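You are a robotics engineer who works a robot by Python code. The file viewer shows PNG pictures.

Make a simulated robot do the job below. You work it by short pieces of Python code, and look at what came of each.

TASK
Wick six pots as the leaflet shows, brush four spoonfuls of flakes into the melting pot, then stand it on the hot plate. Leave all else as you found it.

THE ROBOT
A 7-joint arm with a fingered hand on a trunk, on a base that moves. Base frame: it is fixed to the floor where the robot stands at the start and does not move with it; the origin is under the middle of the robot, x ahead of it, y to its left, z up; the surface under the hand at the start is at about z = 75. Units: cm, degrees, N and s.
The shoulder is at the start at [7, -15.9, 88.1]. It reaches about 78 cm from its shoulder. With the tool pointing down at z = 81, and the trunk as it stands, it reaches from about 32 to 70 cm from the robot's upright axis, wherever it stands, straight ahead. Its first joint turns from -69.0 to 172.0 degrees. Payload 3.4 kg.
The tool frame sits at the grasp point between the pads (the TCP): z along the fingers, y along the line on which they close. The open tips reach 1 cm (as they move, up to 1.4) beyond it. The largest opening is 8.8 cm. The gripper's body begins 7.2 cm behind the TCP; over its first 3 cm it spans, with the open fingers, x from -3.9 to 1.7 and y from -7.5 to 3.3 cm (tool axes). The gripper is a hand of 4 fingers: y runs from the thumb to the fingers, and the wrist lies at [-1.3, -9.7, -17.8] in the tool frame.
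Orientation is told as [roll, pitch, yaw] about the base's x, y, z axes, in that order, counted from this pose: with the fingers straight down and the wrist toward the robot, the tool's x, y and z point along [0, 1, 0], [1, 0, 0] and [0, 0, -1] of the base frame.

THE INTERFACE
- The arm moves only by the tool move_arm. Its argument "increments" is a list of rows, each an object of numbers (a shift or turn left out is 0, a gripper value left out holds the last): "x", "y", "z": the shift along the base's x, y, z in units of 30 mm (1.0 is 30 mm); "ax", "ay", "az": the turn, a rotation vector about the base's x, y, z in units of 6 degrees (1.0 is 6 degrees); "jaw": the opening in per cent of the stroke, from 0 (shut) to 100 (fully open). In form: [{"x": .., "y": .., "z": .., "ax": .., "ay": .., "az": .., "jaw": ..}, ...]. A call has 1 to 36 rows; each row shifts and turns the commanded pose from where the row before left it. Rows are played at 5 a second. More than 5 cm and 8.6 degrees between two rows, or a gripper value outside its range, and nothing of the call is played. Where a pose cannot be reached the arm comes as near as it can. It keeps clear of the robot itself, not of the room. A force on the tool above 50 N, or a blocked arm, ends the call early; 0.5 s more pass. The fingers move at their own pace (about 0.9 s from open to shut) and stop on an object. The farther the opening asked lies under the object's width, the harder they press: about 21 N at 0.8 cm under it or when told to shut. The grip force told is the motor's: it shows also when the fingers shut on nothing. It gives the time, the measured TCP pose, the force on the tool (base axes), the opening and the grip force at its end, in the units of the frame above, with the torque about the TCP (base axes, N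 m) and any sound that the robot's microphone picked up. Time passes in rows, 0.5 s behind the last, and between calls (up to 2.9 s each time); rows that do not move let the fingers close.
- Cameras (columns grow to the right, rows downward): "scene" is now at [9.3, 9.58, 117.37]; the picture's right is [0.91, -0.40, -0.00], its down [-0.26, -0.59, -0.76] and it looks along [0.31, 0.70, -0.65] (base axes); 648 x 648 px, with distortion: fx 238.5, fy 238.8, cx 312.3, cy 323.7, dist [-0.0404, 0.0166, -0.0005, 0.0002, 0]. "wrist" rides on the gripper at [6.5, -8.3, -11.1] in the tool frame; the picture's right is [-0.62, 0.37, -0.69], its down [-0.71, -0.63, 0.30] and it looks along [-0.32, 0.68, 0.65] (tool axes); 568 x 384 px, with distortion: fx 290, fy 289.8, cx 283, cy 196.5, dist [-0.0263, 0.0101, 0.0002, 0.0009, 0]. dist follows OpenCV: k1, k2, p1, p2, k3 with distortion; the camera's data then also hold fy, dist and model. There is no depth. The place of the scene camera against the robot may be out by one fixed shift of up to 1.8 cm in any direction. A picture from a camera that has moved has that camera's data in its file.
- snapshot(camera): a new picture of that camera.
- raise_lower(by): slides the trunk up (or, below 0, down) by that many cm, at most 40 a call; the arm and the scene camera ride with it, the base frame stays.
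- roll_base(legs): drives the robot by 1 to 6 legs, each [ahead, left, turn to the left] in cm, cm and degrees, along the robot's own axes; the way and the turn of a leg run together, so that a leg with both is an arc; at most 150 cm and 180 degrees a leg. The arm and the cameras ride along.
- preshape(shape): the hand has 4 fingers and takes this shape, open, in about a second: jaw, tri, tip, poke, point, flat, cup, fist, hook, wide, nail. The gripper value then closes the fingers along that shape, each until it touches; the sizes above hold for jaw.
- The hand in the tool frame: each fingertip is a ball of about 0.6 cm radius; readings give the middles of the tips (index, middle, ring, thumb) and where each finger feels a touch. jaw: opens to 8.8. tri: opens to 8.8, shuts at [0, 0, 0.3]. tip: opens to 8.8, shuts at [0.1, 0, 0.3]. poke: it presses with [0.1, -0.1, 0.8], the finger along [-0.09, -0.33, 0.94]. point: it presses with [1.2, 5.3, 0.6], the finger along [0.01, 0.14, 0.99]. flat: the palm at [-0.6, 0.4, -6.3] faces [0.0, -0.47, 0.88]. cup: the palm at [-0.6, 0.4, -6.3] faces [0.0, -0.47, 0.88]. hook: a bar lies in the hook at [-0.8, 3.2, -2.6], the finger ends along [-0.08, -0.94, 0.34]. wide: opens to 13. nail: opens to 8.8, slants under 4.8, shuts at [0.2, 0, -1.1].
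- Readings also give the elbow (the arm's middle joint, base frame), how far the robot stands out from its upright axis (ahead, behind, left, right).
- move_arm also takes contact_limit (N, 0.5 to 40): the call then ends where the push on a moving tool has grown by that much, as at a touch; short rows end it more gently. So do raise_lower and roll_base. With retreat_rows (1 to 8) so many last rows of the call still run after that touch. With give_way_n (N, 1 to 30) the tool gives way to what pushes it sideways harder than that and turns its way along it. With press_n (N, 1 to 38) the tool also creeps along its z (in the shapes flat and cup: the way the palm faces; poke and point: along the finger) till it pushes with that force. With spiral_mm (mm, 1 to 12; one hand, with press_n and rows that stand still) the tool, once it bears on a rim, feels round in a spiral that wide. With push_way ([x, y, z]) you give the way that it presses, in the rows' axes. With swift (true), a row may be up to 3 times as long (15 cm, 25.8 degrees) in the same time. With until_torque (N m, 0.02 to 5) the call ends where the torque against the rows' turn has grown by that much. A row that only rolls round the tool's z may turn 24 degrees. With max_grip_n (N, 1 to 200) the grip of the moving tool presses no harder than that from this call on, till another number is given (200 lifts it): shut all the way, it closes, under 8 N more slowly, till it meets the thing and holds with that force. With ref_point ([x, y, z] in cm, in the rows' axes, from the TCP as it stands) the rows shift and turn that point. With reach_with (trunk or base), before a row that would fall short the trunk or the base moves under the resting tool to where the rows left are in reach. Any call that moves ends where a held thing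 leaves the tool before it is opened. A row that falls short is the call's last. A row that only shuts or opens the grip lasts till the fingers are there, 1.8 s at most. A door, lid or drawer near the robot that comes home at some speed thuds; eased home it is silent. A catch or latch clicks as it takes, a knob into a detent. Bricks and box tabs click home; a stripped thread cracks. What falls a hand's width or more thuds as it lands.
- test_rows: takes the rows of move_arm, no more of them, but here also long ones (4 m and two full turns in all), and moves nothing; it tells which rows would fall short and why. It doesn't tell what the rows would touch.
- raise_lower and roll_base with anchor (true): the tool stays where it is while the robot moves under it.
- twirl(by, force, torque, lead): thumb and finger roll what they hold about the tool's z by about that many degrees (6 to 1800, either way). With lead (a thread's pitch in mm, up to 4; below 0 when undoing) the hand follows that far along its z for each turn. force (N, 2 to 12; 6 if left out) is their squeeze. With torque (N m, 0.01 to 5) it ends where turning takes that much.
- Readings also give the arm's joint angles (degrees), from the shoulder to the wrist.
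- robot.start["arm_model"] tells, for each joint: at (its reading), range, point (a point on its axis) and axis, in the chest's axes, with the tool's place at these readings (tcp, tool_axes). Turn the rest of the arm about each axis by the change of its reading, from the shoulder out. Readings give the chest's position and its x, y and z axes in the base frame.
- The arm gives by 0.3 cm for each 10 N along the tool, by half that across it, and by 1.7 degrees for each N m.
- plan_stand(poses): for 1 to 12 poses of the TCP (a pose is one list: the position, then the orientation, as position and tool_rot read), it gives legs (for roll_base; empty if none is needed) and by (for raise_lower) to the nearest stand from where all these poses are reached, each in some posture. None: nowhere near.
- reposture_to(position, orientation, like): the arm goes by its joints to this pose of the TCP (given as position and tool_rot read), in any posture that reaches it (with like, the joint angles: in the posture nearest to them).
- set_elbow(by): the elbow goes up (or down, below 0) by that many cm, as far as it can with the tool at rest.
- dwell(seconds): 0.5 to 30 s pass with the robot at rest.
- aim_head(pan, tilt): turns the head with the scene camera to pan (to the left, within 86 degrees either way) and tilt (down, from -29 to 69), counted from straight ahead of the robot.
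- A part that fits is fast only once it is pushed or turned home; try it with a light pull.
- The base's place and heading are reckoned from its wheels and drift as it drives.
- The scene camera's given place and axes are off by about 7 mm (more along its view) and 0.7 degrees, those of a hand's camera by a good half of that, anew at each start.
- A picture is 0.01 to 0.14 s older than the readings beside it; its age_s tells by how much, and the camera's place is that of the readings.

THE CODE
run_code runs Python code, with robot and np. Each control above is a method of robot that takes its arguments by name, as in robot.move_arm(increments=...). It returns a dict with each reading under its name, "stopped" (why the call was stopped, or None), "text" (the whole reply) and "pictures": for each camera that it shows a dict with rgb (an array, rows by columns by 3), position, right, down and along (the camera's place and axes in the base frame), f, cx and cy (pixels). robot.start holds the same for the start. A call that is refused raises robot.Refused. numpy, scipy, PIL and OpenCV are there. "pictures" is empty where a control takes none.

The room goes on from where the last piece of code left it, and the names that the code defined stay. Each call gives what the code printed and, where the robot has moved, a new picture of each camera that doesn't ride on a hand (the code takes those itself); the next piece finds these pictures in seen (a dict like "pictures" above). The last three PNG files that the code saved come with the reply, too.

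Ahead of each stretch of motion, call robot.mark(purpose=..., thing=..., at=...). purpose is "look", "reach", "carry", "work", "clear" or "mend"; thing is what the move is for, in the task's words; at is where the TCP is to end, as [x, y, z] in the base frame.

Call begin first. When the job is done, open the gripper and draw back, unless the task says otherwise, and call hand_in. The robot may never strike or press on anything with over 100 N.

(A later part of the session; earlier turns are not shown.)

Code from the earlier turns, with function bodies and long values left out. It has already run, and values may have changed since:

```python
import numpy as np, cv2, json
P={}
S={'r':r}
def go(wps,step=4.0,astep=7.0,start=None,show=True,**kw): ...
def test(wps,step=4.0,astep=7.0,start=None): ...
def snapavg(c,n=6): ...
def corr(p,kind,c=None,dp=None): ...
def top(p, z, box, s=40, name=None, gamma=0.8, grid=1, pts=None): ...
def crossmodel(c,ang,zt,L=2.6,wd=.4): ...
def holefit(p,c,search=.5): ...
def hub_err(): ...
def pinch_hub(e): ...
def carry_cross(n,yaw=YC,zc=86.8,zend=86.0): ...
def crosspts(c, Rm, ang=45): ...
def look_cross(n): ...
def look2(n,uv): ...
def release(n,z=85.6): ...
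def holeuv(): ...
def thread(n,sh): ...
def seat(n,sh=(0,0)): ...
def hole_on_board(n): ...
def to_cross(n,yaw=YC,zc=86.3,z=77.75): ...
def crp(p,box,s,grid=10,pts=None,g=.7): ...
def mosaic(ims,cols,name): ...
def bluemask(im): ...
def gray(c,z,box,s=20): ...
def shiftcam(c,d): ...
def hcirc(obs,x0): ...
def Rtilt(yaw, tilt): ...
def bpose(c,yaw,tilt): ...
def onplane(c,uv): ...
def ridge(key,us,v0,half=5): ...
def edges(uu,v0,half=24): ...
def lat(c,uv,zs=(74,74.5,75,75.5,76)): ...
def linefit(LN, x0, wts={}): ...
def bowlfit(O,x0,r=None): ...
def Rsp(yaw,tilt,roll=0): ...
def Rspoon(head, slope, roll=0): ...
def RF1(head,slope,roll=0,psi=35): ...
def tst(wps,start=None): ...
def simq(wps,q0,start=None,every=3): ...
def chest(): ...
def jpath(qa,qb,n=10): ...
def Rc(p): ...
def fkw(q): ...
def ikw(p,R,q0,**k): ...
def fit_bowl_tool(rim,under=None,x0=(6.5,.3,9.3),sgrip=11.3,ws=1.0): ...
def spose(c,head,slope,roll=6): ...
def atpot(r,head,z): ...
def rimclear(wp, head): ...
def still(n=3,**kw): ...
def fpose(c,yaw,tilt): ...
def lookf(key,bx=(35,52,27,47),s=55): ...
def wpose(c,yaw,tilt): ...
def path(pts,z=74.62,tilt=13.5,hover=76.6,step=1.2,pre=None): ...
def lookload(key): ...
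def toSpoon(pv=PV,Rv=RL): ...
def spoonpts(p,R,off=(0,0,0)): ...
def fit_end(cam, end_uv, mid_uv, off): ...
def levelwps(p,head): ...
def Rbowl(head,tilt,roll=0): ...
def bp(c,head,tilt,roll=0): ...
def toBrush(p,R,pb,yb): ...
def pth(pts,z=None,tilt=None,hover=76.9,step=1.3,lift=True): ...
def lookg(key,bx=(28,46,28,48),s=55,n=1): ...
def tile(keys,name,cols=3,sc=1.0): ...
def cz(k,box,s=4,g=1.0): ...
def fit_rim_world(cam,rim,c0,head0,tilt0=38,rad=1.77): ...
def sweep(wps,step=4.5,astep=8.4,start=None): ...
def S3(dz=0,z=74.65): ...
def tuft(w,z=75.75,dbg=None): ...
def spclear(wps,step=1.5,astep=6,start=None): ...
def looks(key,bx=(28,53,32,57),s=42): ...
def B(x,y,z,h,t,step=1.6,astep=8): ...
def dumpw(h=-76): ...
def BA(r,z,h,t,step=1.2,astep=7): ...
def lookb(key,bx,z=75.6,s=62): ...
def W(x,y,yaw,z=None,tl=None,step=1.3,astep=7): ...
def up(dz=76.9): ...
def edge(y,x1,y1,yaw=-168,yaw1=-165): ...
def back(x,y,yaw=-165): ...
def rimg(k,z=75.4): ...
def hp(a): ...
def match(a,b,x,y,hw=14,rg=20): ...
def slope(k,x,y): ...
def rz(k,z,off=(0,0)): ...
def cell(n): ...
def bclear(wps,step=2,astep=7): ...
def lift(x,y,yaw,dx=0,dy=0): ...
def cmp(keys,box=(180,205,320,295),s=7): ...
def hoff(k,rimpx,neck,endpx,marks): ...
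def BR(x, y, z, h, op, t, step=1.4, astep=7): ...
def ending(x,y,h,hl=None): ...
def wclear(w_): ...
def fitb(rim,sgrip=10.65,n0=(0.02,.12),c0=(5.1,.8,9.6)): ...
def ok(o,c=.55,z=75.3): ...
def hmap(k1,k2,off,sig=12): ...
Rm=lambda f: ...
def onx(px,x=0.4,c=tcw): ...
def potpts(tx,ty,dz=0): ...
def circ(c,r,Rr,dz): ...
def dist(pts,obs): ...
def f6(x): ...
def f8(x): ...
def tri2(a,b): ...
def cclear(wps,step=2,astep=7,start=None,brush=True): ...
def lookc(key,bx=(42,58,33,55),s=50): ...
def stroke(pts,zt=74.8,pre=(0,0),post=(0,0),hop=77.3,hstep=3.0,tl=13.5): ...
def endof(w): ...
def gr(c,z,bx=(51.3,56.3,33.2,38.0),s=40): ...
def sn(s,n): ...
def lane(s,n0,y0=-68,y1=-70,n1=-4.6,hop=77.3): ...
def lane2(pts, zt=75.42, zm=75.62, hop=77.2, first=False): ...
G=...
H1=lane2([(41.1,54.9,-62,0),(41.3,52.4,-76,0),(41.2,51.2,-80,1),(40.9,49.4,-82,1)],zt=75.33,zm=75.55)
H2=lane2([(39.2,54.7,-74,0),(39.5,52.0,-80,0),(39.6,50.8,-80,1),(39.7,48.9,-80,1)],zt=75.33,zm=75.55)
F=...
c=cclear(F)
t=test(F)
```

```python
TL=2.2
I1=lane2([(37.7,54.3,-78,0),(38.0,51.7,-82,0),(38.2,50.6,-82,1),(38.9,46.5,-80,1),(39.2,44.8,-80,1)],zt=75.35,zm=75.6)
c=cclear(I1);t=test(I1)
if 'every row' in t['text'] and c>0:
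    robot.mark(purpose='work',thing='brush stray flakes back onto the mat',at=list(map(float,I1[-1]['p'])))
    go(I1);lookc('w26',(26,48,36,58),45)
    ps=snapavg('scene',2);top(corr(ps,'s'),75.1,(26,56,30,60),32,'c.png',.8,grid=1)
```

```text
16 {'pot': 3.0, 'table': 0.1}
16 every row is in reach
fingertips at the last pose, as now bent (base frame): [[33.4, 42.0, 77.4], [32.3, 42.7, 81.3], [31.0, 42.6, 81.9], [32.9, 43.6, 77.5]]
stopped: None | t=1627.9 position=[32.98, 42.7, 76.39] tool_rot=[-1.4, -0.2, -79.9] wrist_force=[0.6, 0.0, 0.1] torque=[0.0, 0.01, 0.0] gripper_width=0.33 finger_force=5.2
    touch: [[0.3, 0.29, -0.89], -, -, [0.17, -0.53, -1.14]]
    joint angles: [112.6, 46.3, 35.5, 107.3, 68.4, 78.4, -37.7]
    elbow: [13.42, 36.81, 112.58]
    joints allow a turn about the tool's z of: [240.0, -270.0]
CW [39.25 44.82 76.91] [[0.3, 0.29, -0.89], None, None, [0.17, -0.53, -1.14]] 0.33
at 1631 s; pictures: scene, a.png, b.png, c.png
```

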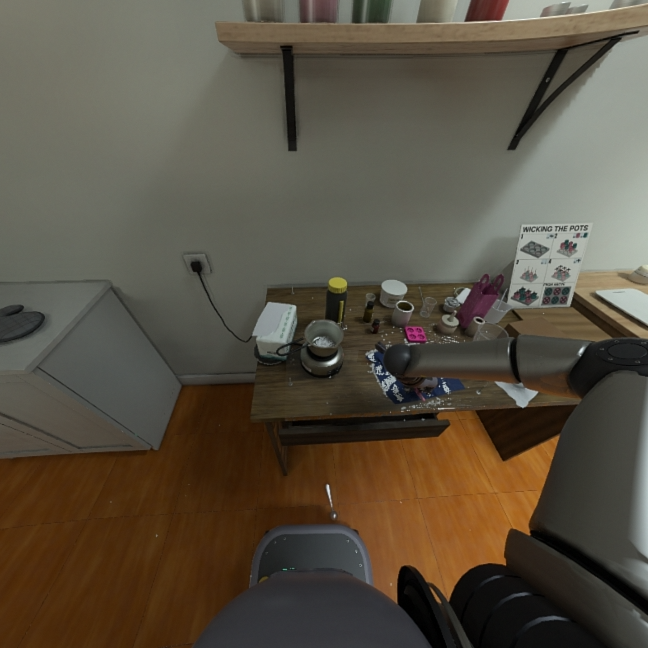

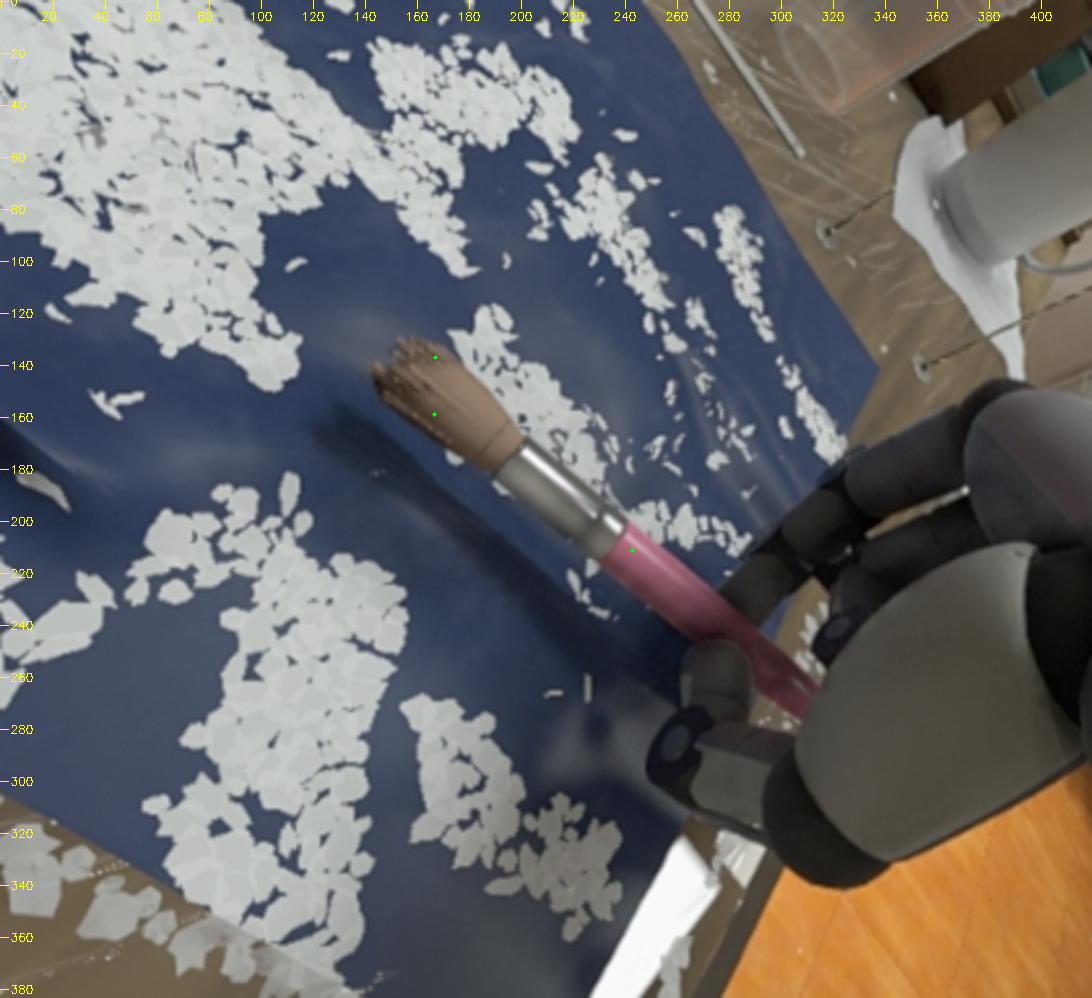

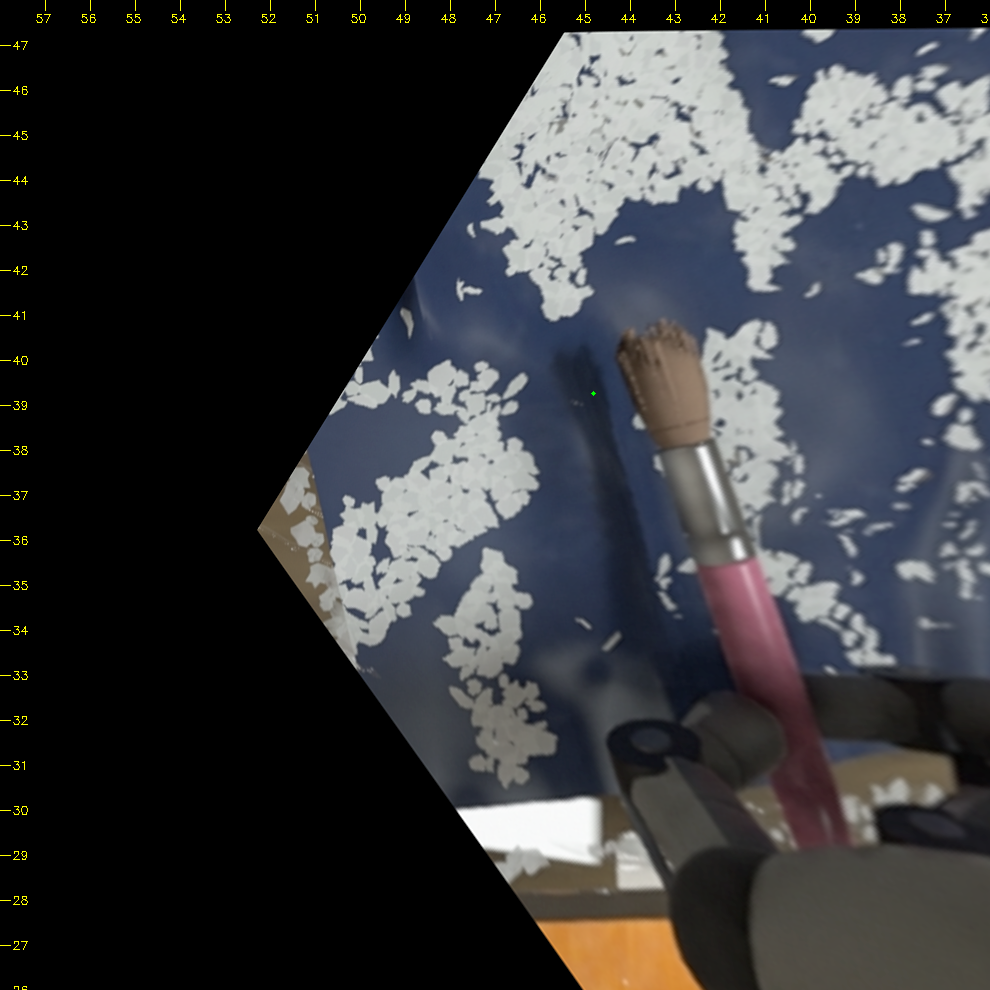

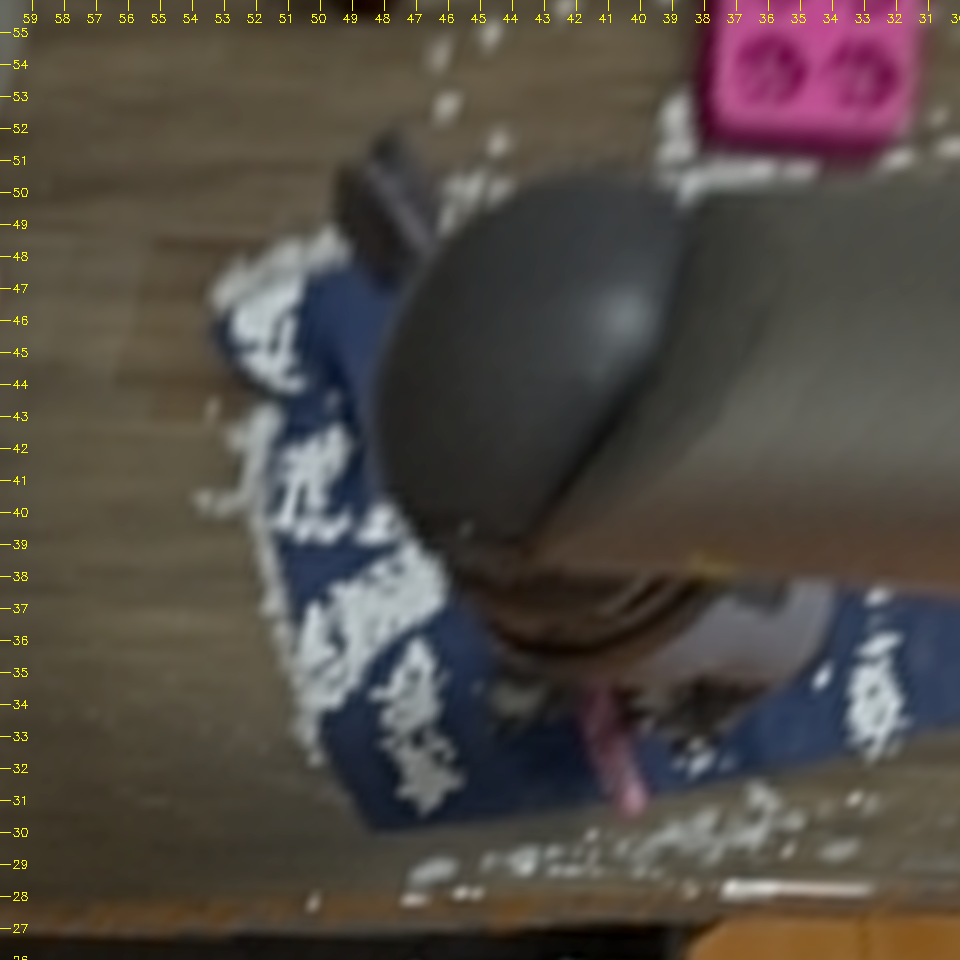

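```python
print({k:S['r'].get(k) for k in ('t','position','tool_rot','gripper_width','finger_force','touch','fingertips')})
lookc('w27',(26,48,34,56),45)
ps=snapavg('scene',3);P['w27s']=ps;top(corr(ps,'s'),75.1,(26,56,26,60),30,'c.png',.8,grid=1)
```

```text
{'t': 1627.9, 'position': [32.98, 42.7, 76.39], 'tool_rot': [-1.4, -0.2, -79.9], 'gripper_width': 0.33, 'finger_force': 5.2, 'touch': [[0.3, 0.29, -0.89], None, None, [0.17, -0.53, -1.14]], 'fingertips': [[0.24, 0.68, -1.01], [-0.76, -0.25, -4.92], [-2.1, -0.31, -5.5], [0.13, -1.01, -1.11]]}
CW [39.26 44.83 76.91] [[0.3, 0.29, -0.89], None, None, [0.17, -0.53, -1.14]] 0.33
at 1637 s; pictures: a.png, b.png, c.png
```

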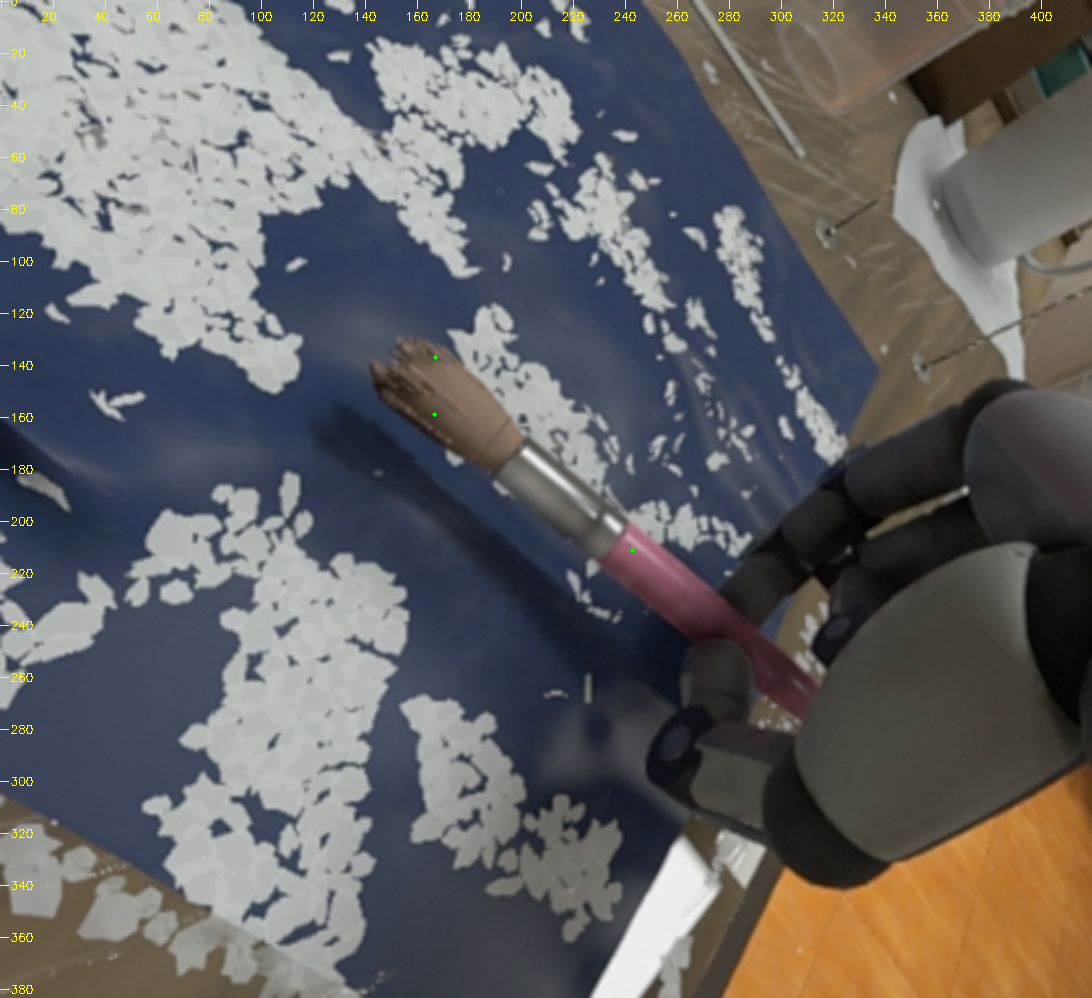

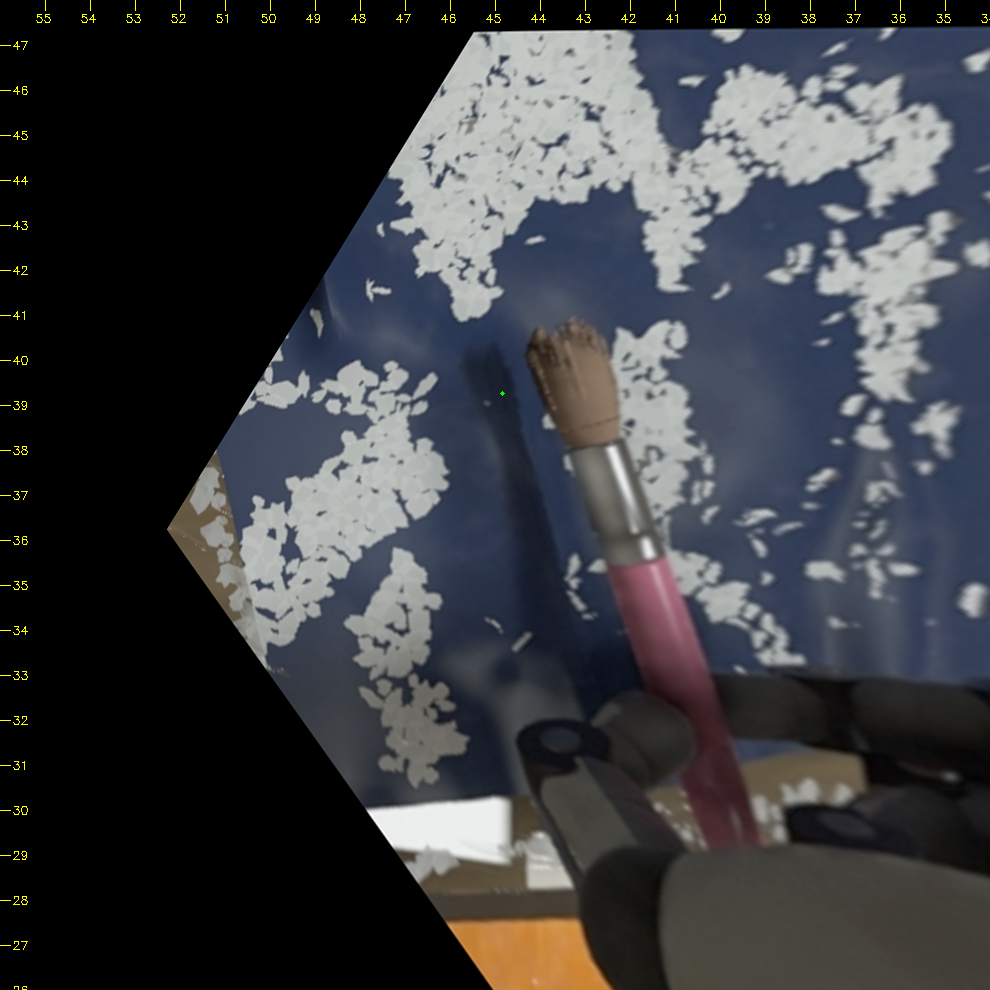

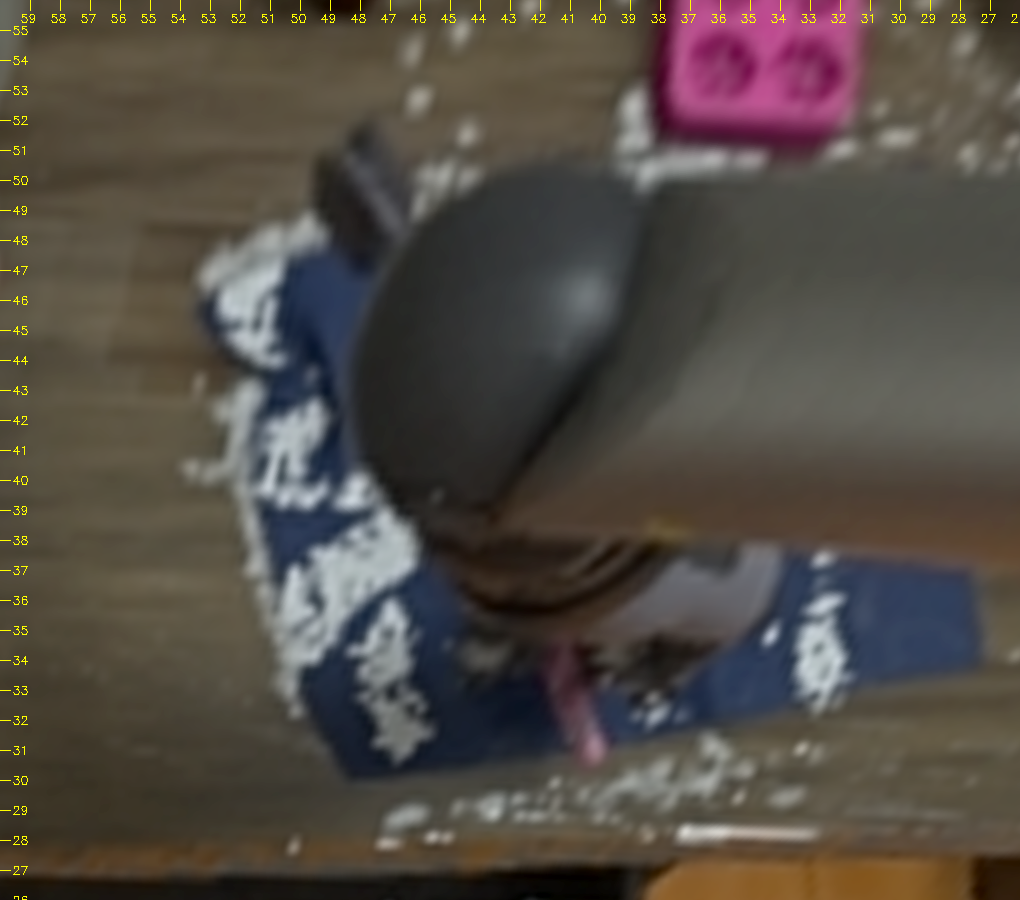

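```python
CW=np.array([6.5,-1.0,-.98]);TL=7
K1=[W(43,47.5,-50,78.6,5,3.0,8)]+lane2([(49.0,52.9,-6,0),(46.9,52.6,-4,0),(45.6,52.1,-2,1)],zt=75.3,zm=75.5,hop=77.6)
K2=lane2([(50.0,51.0,-6,0),(47.7,50.8,-4,0),(46.6,50.6,-4,1),(45.4,50.4,-4,1)],zt=75.3,zm=75.55)
K3=[W(49.5,44,-36,77.8,6,3.0,8)]+lane2([(50.6,39.6,-62,0),(50.15,42,-60,0),(49.6,44.5,-58,0),(49.0,47.0,-52,0),(48.5,48.2,-32,0),(47.5,48.5,-12,1),(45.6,47.9,-4,1)],zt=75.3,zm=75.55)
cs_=[cclear(K1+K2),cclear(K3,start=endof(K2))]
t=test(K1+K2)
if 'every row' in t['text'] and min(cs_)>0:
    robot.mark(purpose='work',thing='brush stray flakes back onto the mat',at=list(map(float,K3[-1]['p'])))
    r=go(K1+K2);P['w28']=snapavg('wrist',1);top(corr(P['w28'],'w'),75.15,(38,56,36,58),48,'c.png',.8,grid=1)
    t=test(K3)
    if 'every row' in t['text'] and not r['stopped'] and r.get('touch'):
        go(K3)
    lookc('w29',(38,56,36,58),48)
```

```text
30 {'red': 2.1, 'mould': 1.8, 'table': 0.3}
27 {'mould': 0.7, 'table': 0.3}
30 every row is in reach
fingertips at the last pose, as now bent (base frame): [[46.7, 44.0, 77.6], [45.7, 43.4, 81.6], [45.6, 42.2, 82.3], [45.0, 44.0, 77.7]]
stopped: None | t=1646.7 position=[46.07, 43.73, 76.56] tool_rot=[-5.9, 0.1, -4.3] wrist_force=[-0.1, 0.5, 0.5] torque=[-0.03, -0.02, 0.01] gripper_width=0.33 finger_force=6.3
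    touch: [[0.29, 0.29, -1.02], -, -, [0.22, -0.62, -1.12]]
    joint angles: [111.7, 43.3, 30.8, 87.1, 61.3, 28.0, -109.6]
    elbow: [14.35, 37.76, 113.13]
    joints allow a turn about the tool's z of: [110.0, -10.0]
27 every row is in reach
fingertips at the last pose, as now bent (base frame): [[46.8, 41.6, 77.8], [45.8, 40.9, 81.7], [45.6, 39.7, 82.5], [45.1, 41.6, 77.9]]
stopped: None | t=1653.4 position=[46.04, 41.26, 76.8] tool_rot=[-5.8, -0.1, -4.0] wrist_force=[0.3, -0.4, 0.7] torque=[-0.04, 0.01, 0.04] gripper_width=0.33 finger_force=6.1
    touch: [[0.35, 0.37, -1.0], -, -, [0.2, -0.61, -1.12]]
    joint angles: [114.1, 43.8, 26.3, 85.4, 65.5, 23.5, -113.8]
    elbow: [13.85, 37.42, 113.45]
    joints allow a turn about the tool's z of: [110.0, 0.0]
CW [45.51 47.93 77.1 ] [[0.35, 0.37, -1.0], None, None, [0.2, -0.61, -1.12]] 0.33
at 1654 s; pictures: scene, c.png, a.png, b.png
```

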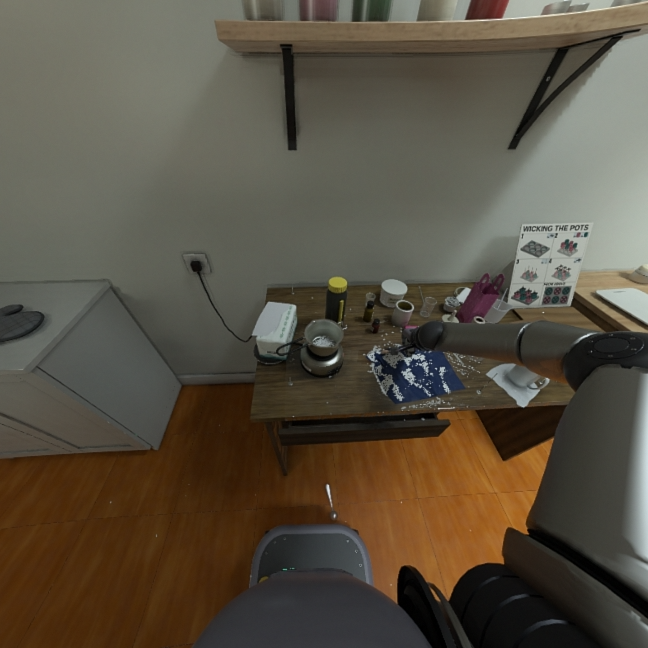

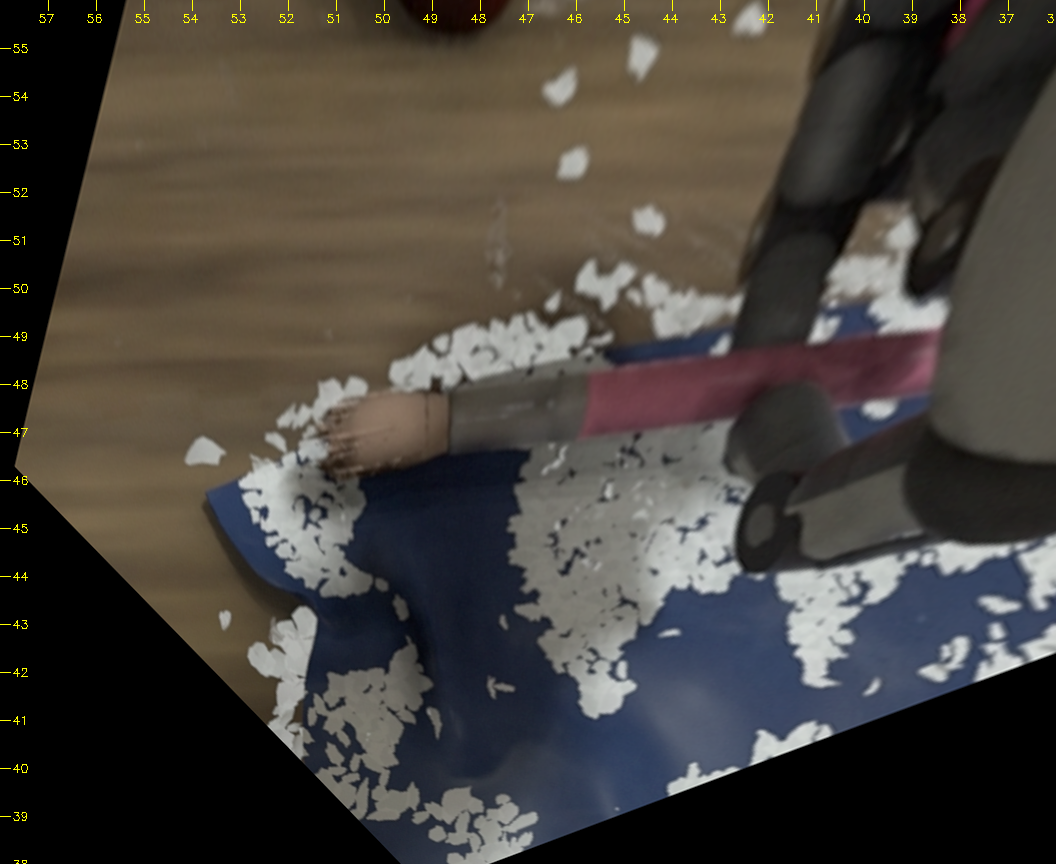

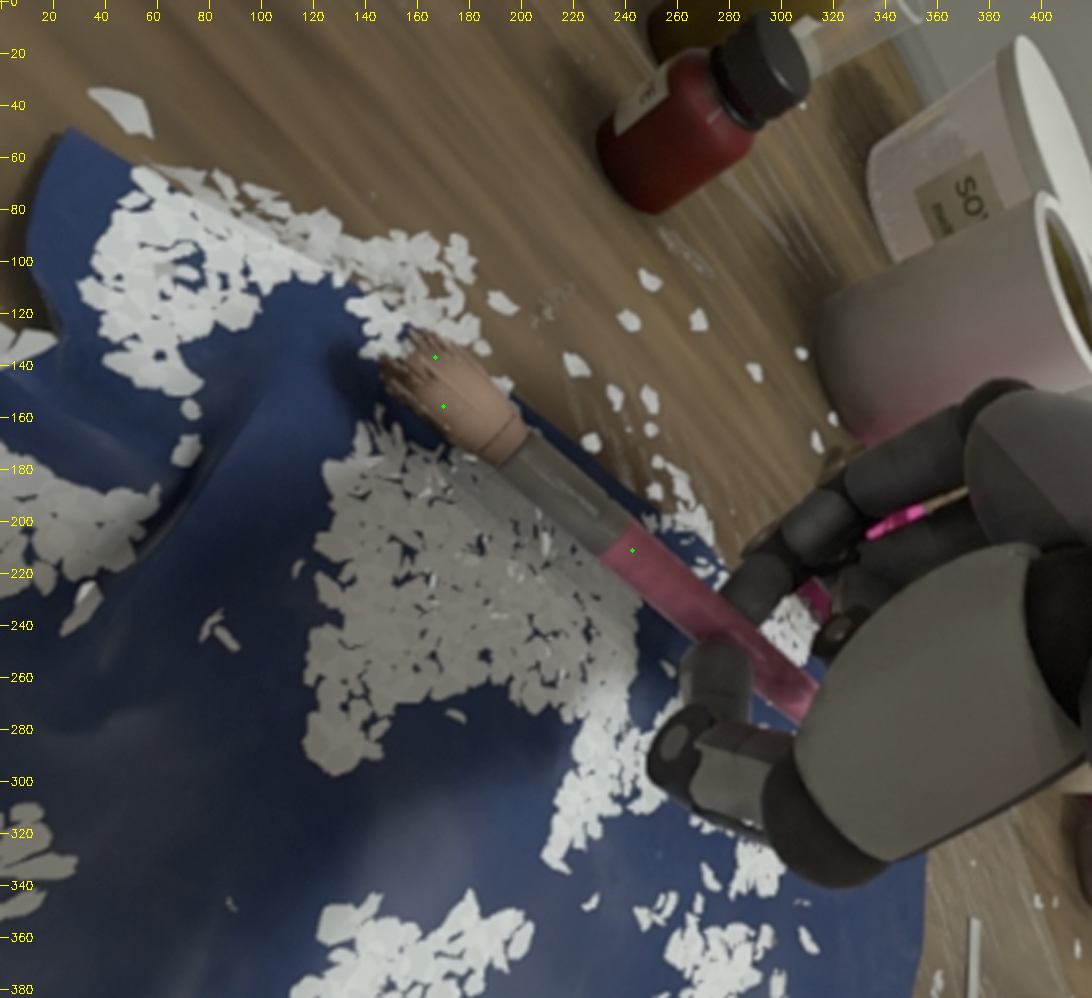

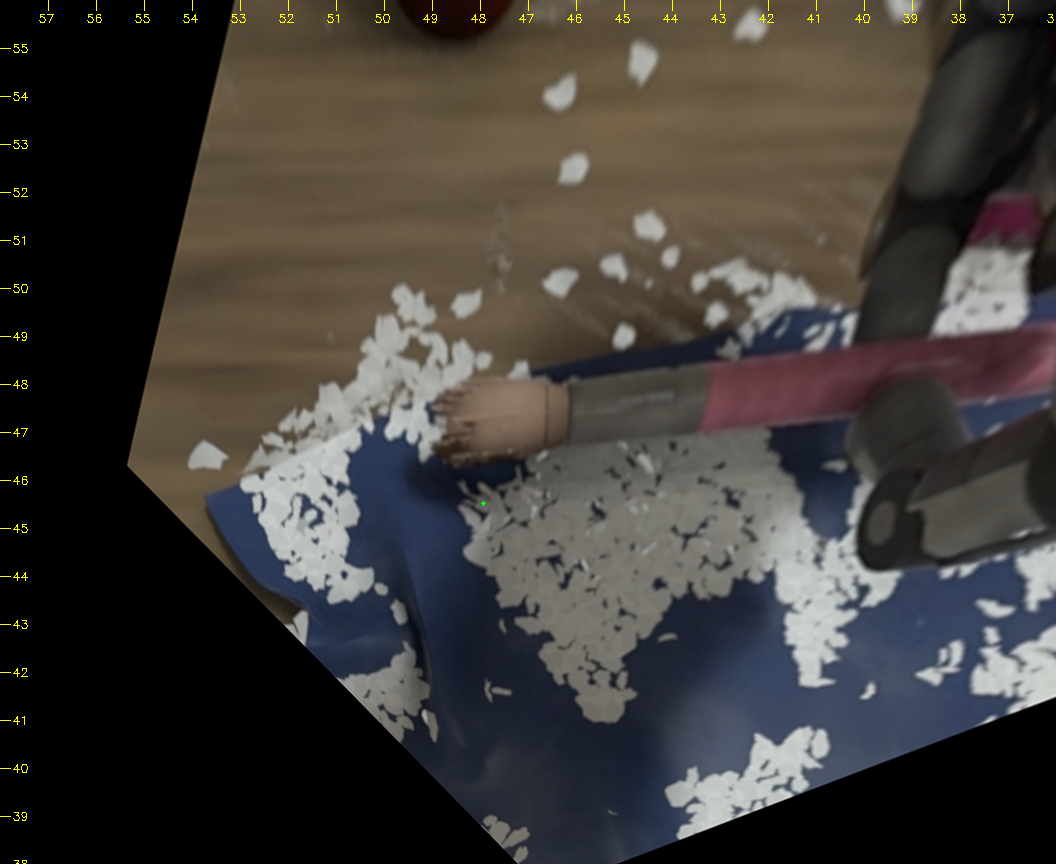

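```python
TL=8
K4=lane2([(51.0,49.8,-8,0),(47.9,49.7,-4,0),(46.8,49.4,-2,1),(45.0,48.2,-2,1)],zt=75.0,zm=75.3)
c=cclear(K4);t=test(K4)
if 'every row' in t['text'] and c>0:
    r=go(K4);lookc('w30',(38,56,36,58),48)
    ps=snapavg('scene',3);P['w30s']=ps;top(corr(ps,'s'),75.1,(26,56,26,60),30,'c.png',.8,grid=1)
```

```text
13 {'red': 2.9, 'mould': 0.5, 'table': 0.1}
13 every row is in reach
fingertips at the last pose, as now bent (base frame): [[46.5, 41.9, 77.8], [45.6, 41.4, 81.8], [45.4, 40.1, 82.5], [44.8, 41.9, 77.9]]
stopped: None | t=1657.9 position=[45.77, 41.58, 76.8] tool_rot=[-6.9, 0.2, -1.9] wrist_force=[-0.1, -1.3, -0.4] torque=[0.0, -0.01, -0.02] gripper_width=0.33 finger_force=5.7
    touch: [[0.26, 0.45, -1.0], -, -, [0.2, -0.62, -1.16]]
    joint angles: [115.4, 42.8, 24.2, 86.4, 65.0, 22.5, -113.9]
    elbow: [14.34, 37.75, 113.57]
    joints allow a turn about the tool's z of: [120.0, 0.0]
CW [44.94 48.07 76.86] [[0.26, 0.45, -1.0], None, None, [0.2, -0.62, -1.16]] 0.33
at 1661 s; pictures: scene, a.png, b.png, c.png
```

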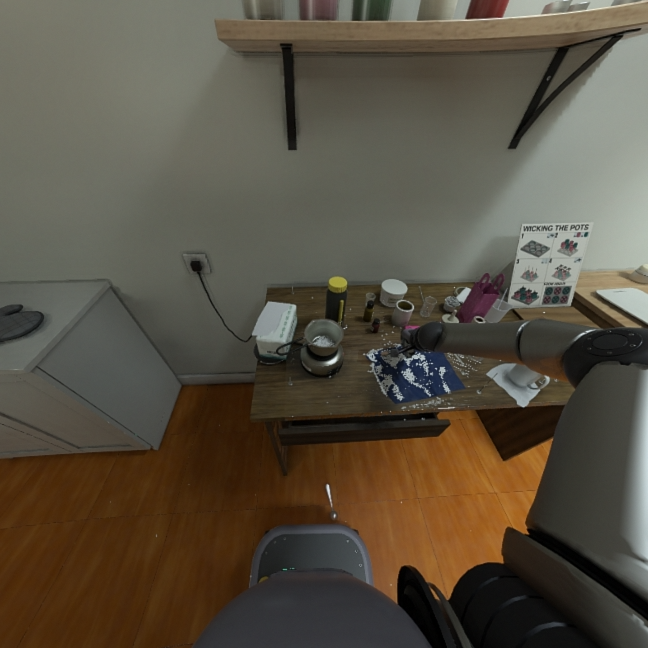

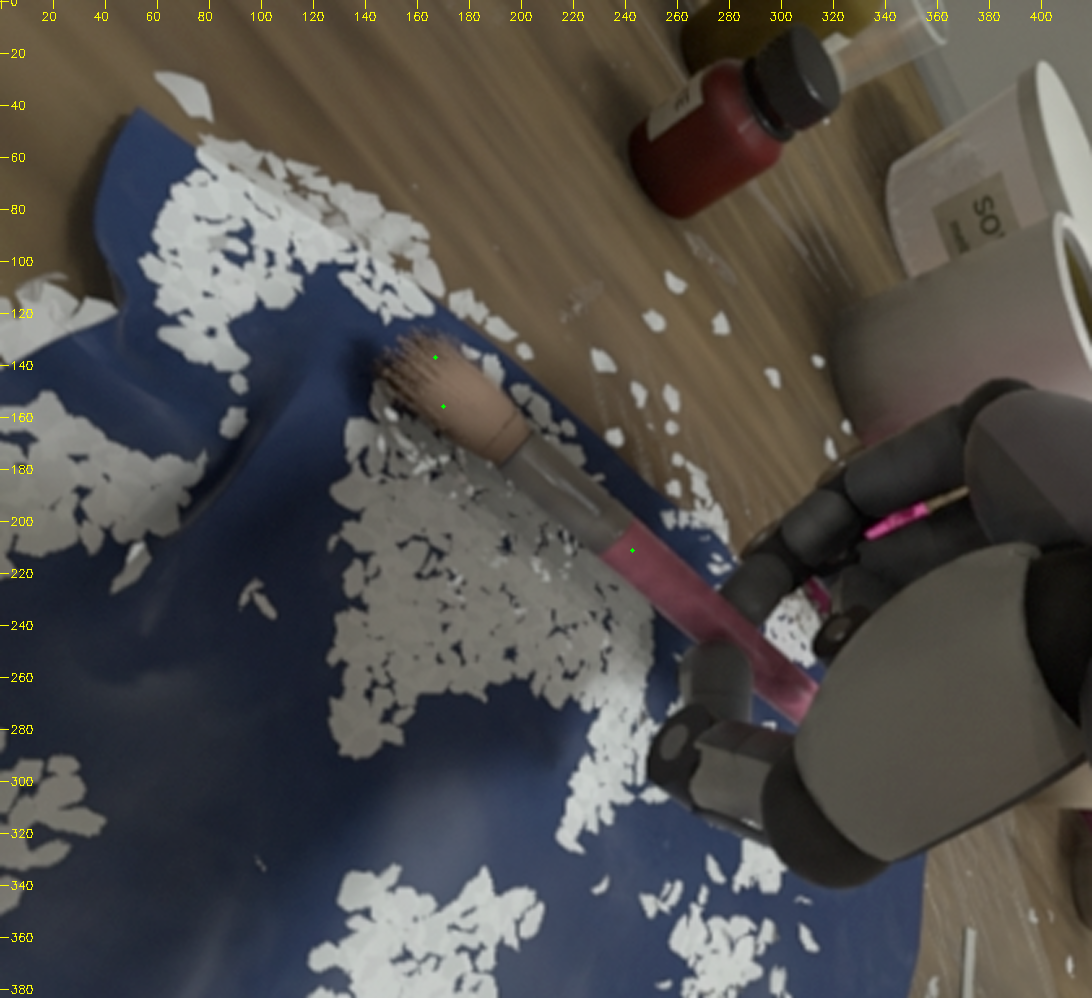

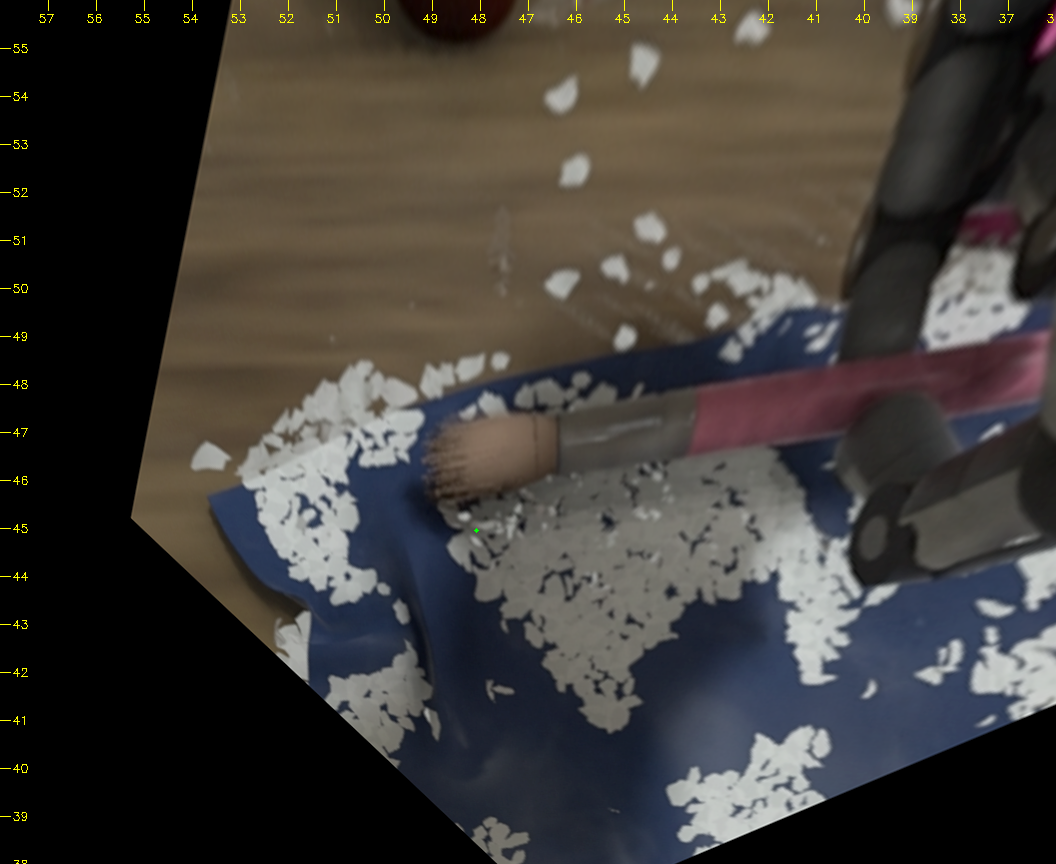

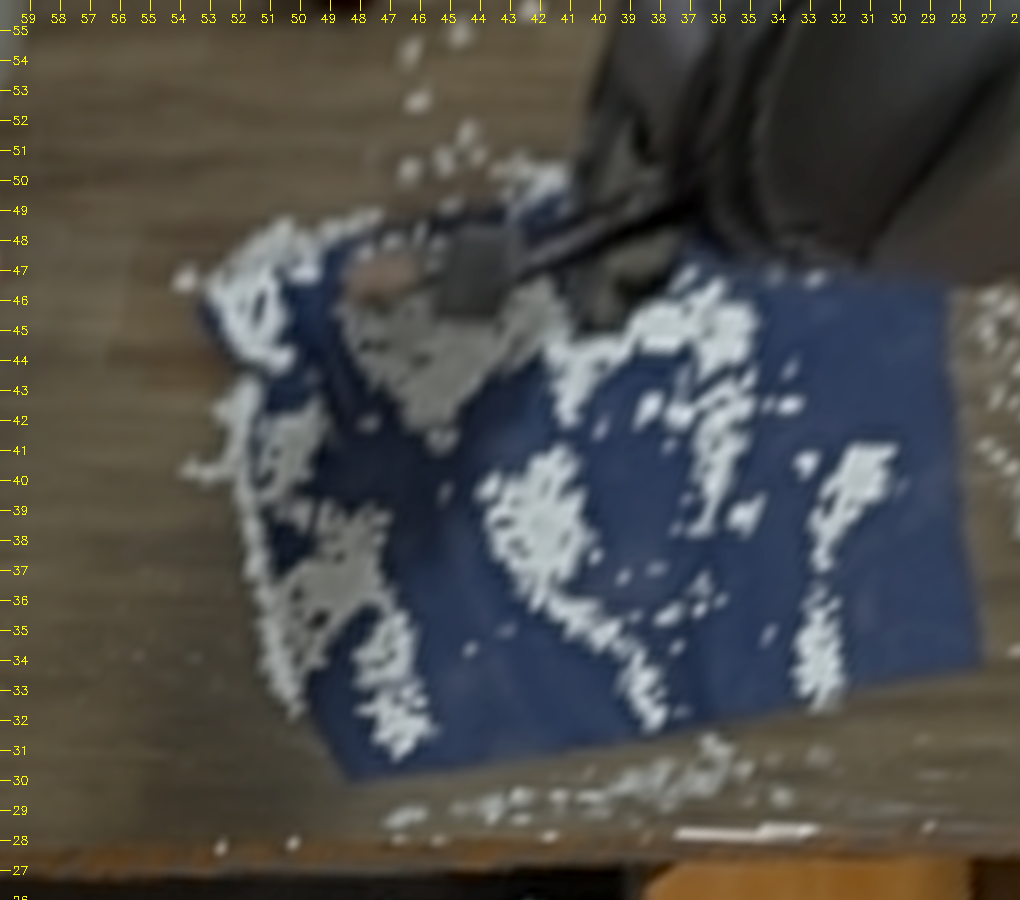

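```python
CW=np.array([6.5,-1.0,-1.2]);TL=4.5
def front(y,xe,xh,x1,yaw=-8):
    return [W(xe-.6,y,yaw,77.2,3,3.2,8),W(xe-.6,y,yaw,75.75,TL,.8),W(xe+.1,y,yaw,75.5,TL,.5),W(xh-.8,y,yaw,75.42,TL,1.0),W(xh+.4,y,yaw,75.55,TL+1.5,1.0),W(x1,y,yaw,75.55,TL+1.5,1.3),W(x1-.3,y,yaw,77.2,TL,.9)]
M1=[W(39,47.6,-6,78.0,4,3.0)]+front(47.3,27.9,30.2,32.6)
M2=front(41.0,28.1,31.0,33.8,-6)
cs_=[cclear(M1),cclear(M2,start=endof(M1))]
t=test(M1)
if 'every row' in t['text'] and min(cs_)>-.05:
    robot.mark(purpose='work',thing='brush stray flakes back onto the mat',at=list(map(float,M2[-1]['p'])))
    r=go(M1);P['w31']=snapavg('wrist',1);top(corr(P['w31'],'w'),75.15,(24,42,32,54),48,'c.png',.8,grid=1)
    t=test(M2)
    if 'every row' in t['text'] and not r['stopped'] and r.get('touch'):
        go(M2)
    lookc('w32',(24,42,28,50),48)
```

```text
19 {'table': -0.0}
16 {'table': -0.0}
19 every row is in reach
fingertips at the last pose, as now bent (base frame): [[33.2, 40.9, 77.5], [32.1, 40.2, 81.5], [31.9, 39.0, 82.2], [31.5, 41.0, 77.6]]
stopped: None | t=1666.7 position=[32.26, 40.63, 76.32] tool_rot=[-4.5, 0.1, -8.0] wrist_force=[-0.1, -0.2, -0.6] torque=[-0.03, -0.01, -0.03] gripper_width=0.33 finger_force=5.6
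    touch: [[0.27, 0.38, -1.01], -, -, [0.18, -0.61, -1.14]]
    joint angles: [138.6, 58.2, 2.3, 118.7, 31.6, 33.1, -83.4]
    elbow: [5.5, 32.54, 115.84]
    joints allow a turn about the tool's z of: [320.0, -200.0]
16 every row is in reach
fingertips at the last pose, as now bent (base frame): [[34.7, 34.7, 77.7], [33.7, 34.0, 81.7], [33.5, 32.7, 82.4], [33.0, 34.7, 77.8]]
stopped: None | t=1672.3 position=[34.03, 34.25, 76.72] tool_rot=[-4.5, 0.0, -6.0] wrist_force=[0.4, -0.5, 0.6] torque=[0.02, 0.0, -0.01] gripper_width=0.33 finger_force=6.1
    touch: [[0.37, 0.43, -1.04], -, -, [0.23, -0.62, -1.08]]
    joint angles: [141.2, 57.2, -5.1, 107.5, 35.2, 18.6, -90.6]
    elbow: [5.24, 32.48, 116.76]
    joints allow a turn about the tool's z of: [330.0, -160.0]
CW [33.5  41.08 77.33] [[0.37, 0.43, -1.04], None, None, [0.23, -0.62, -1.08]] 0.33
at 1673 s; pictures: scene, c.png, a.png, b.png
```

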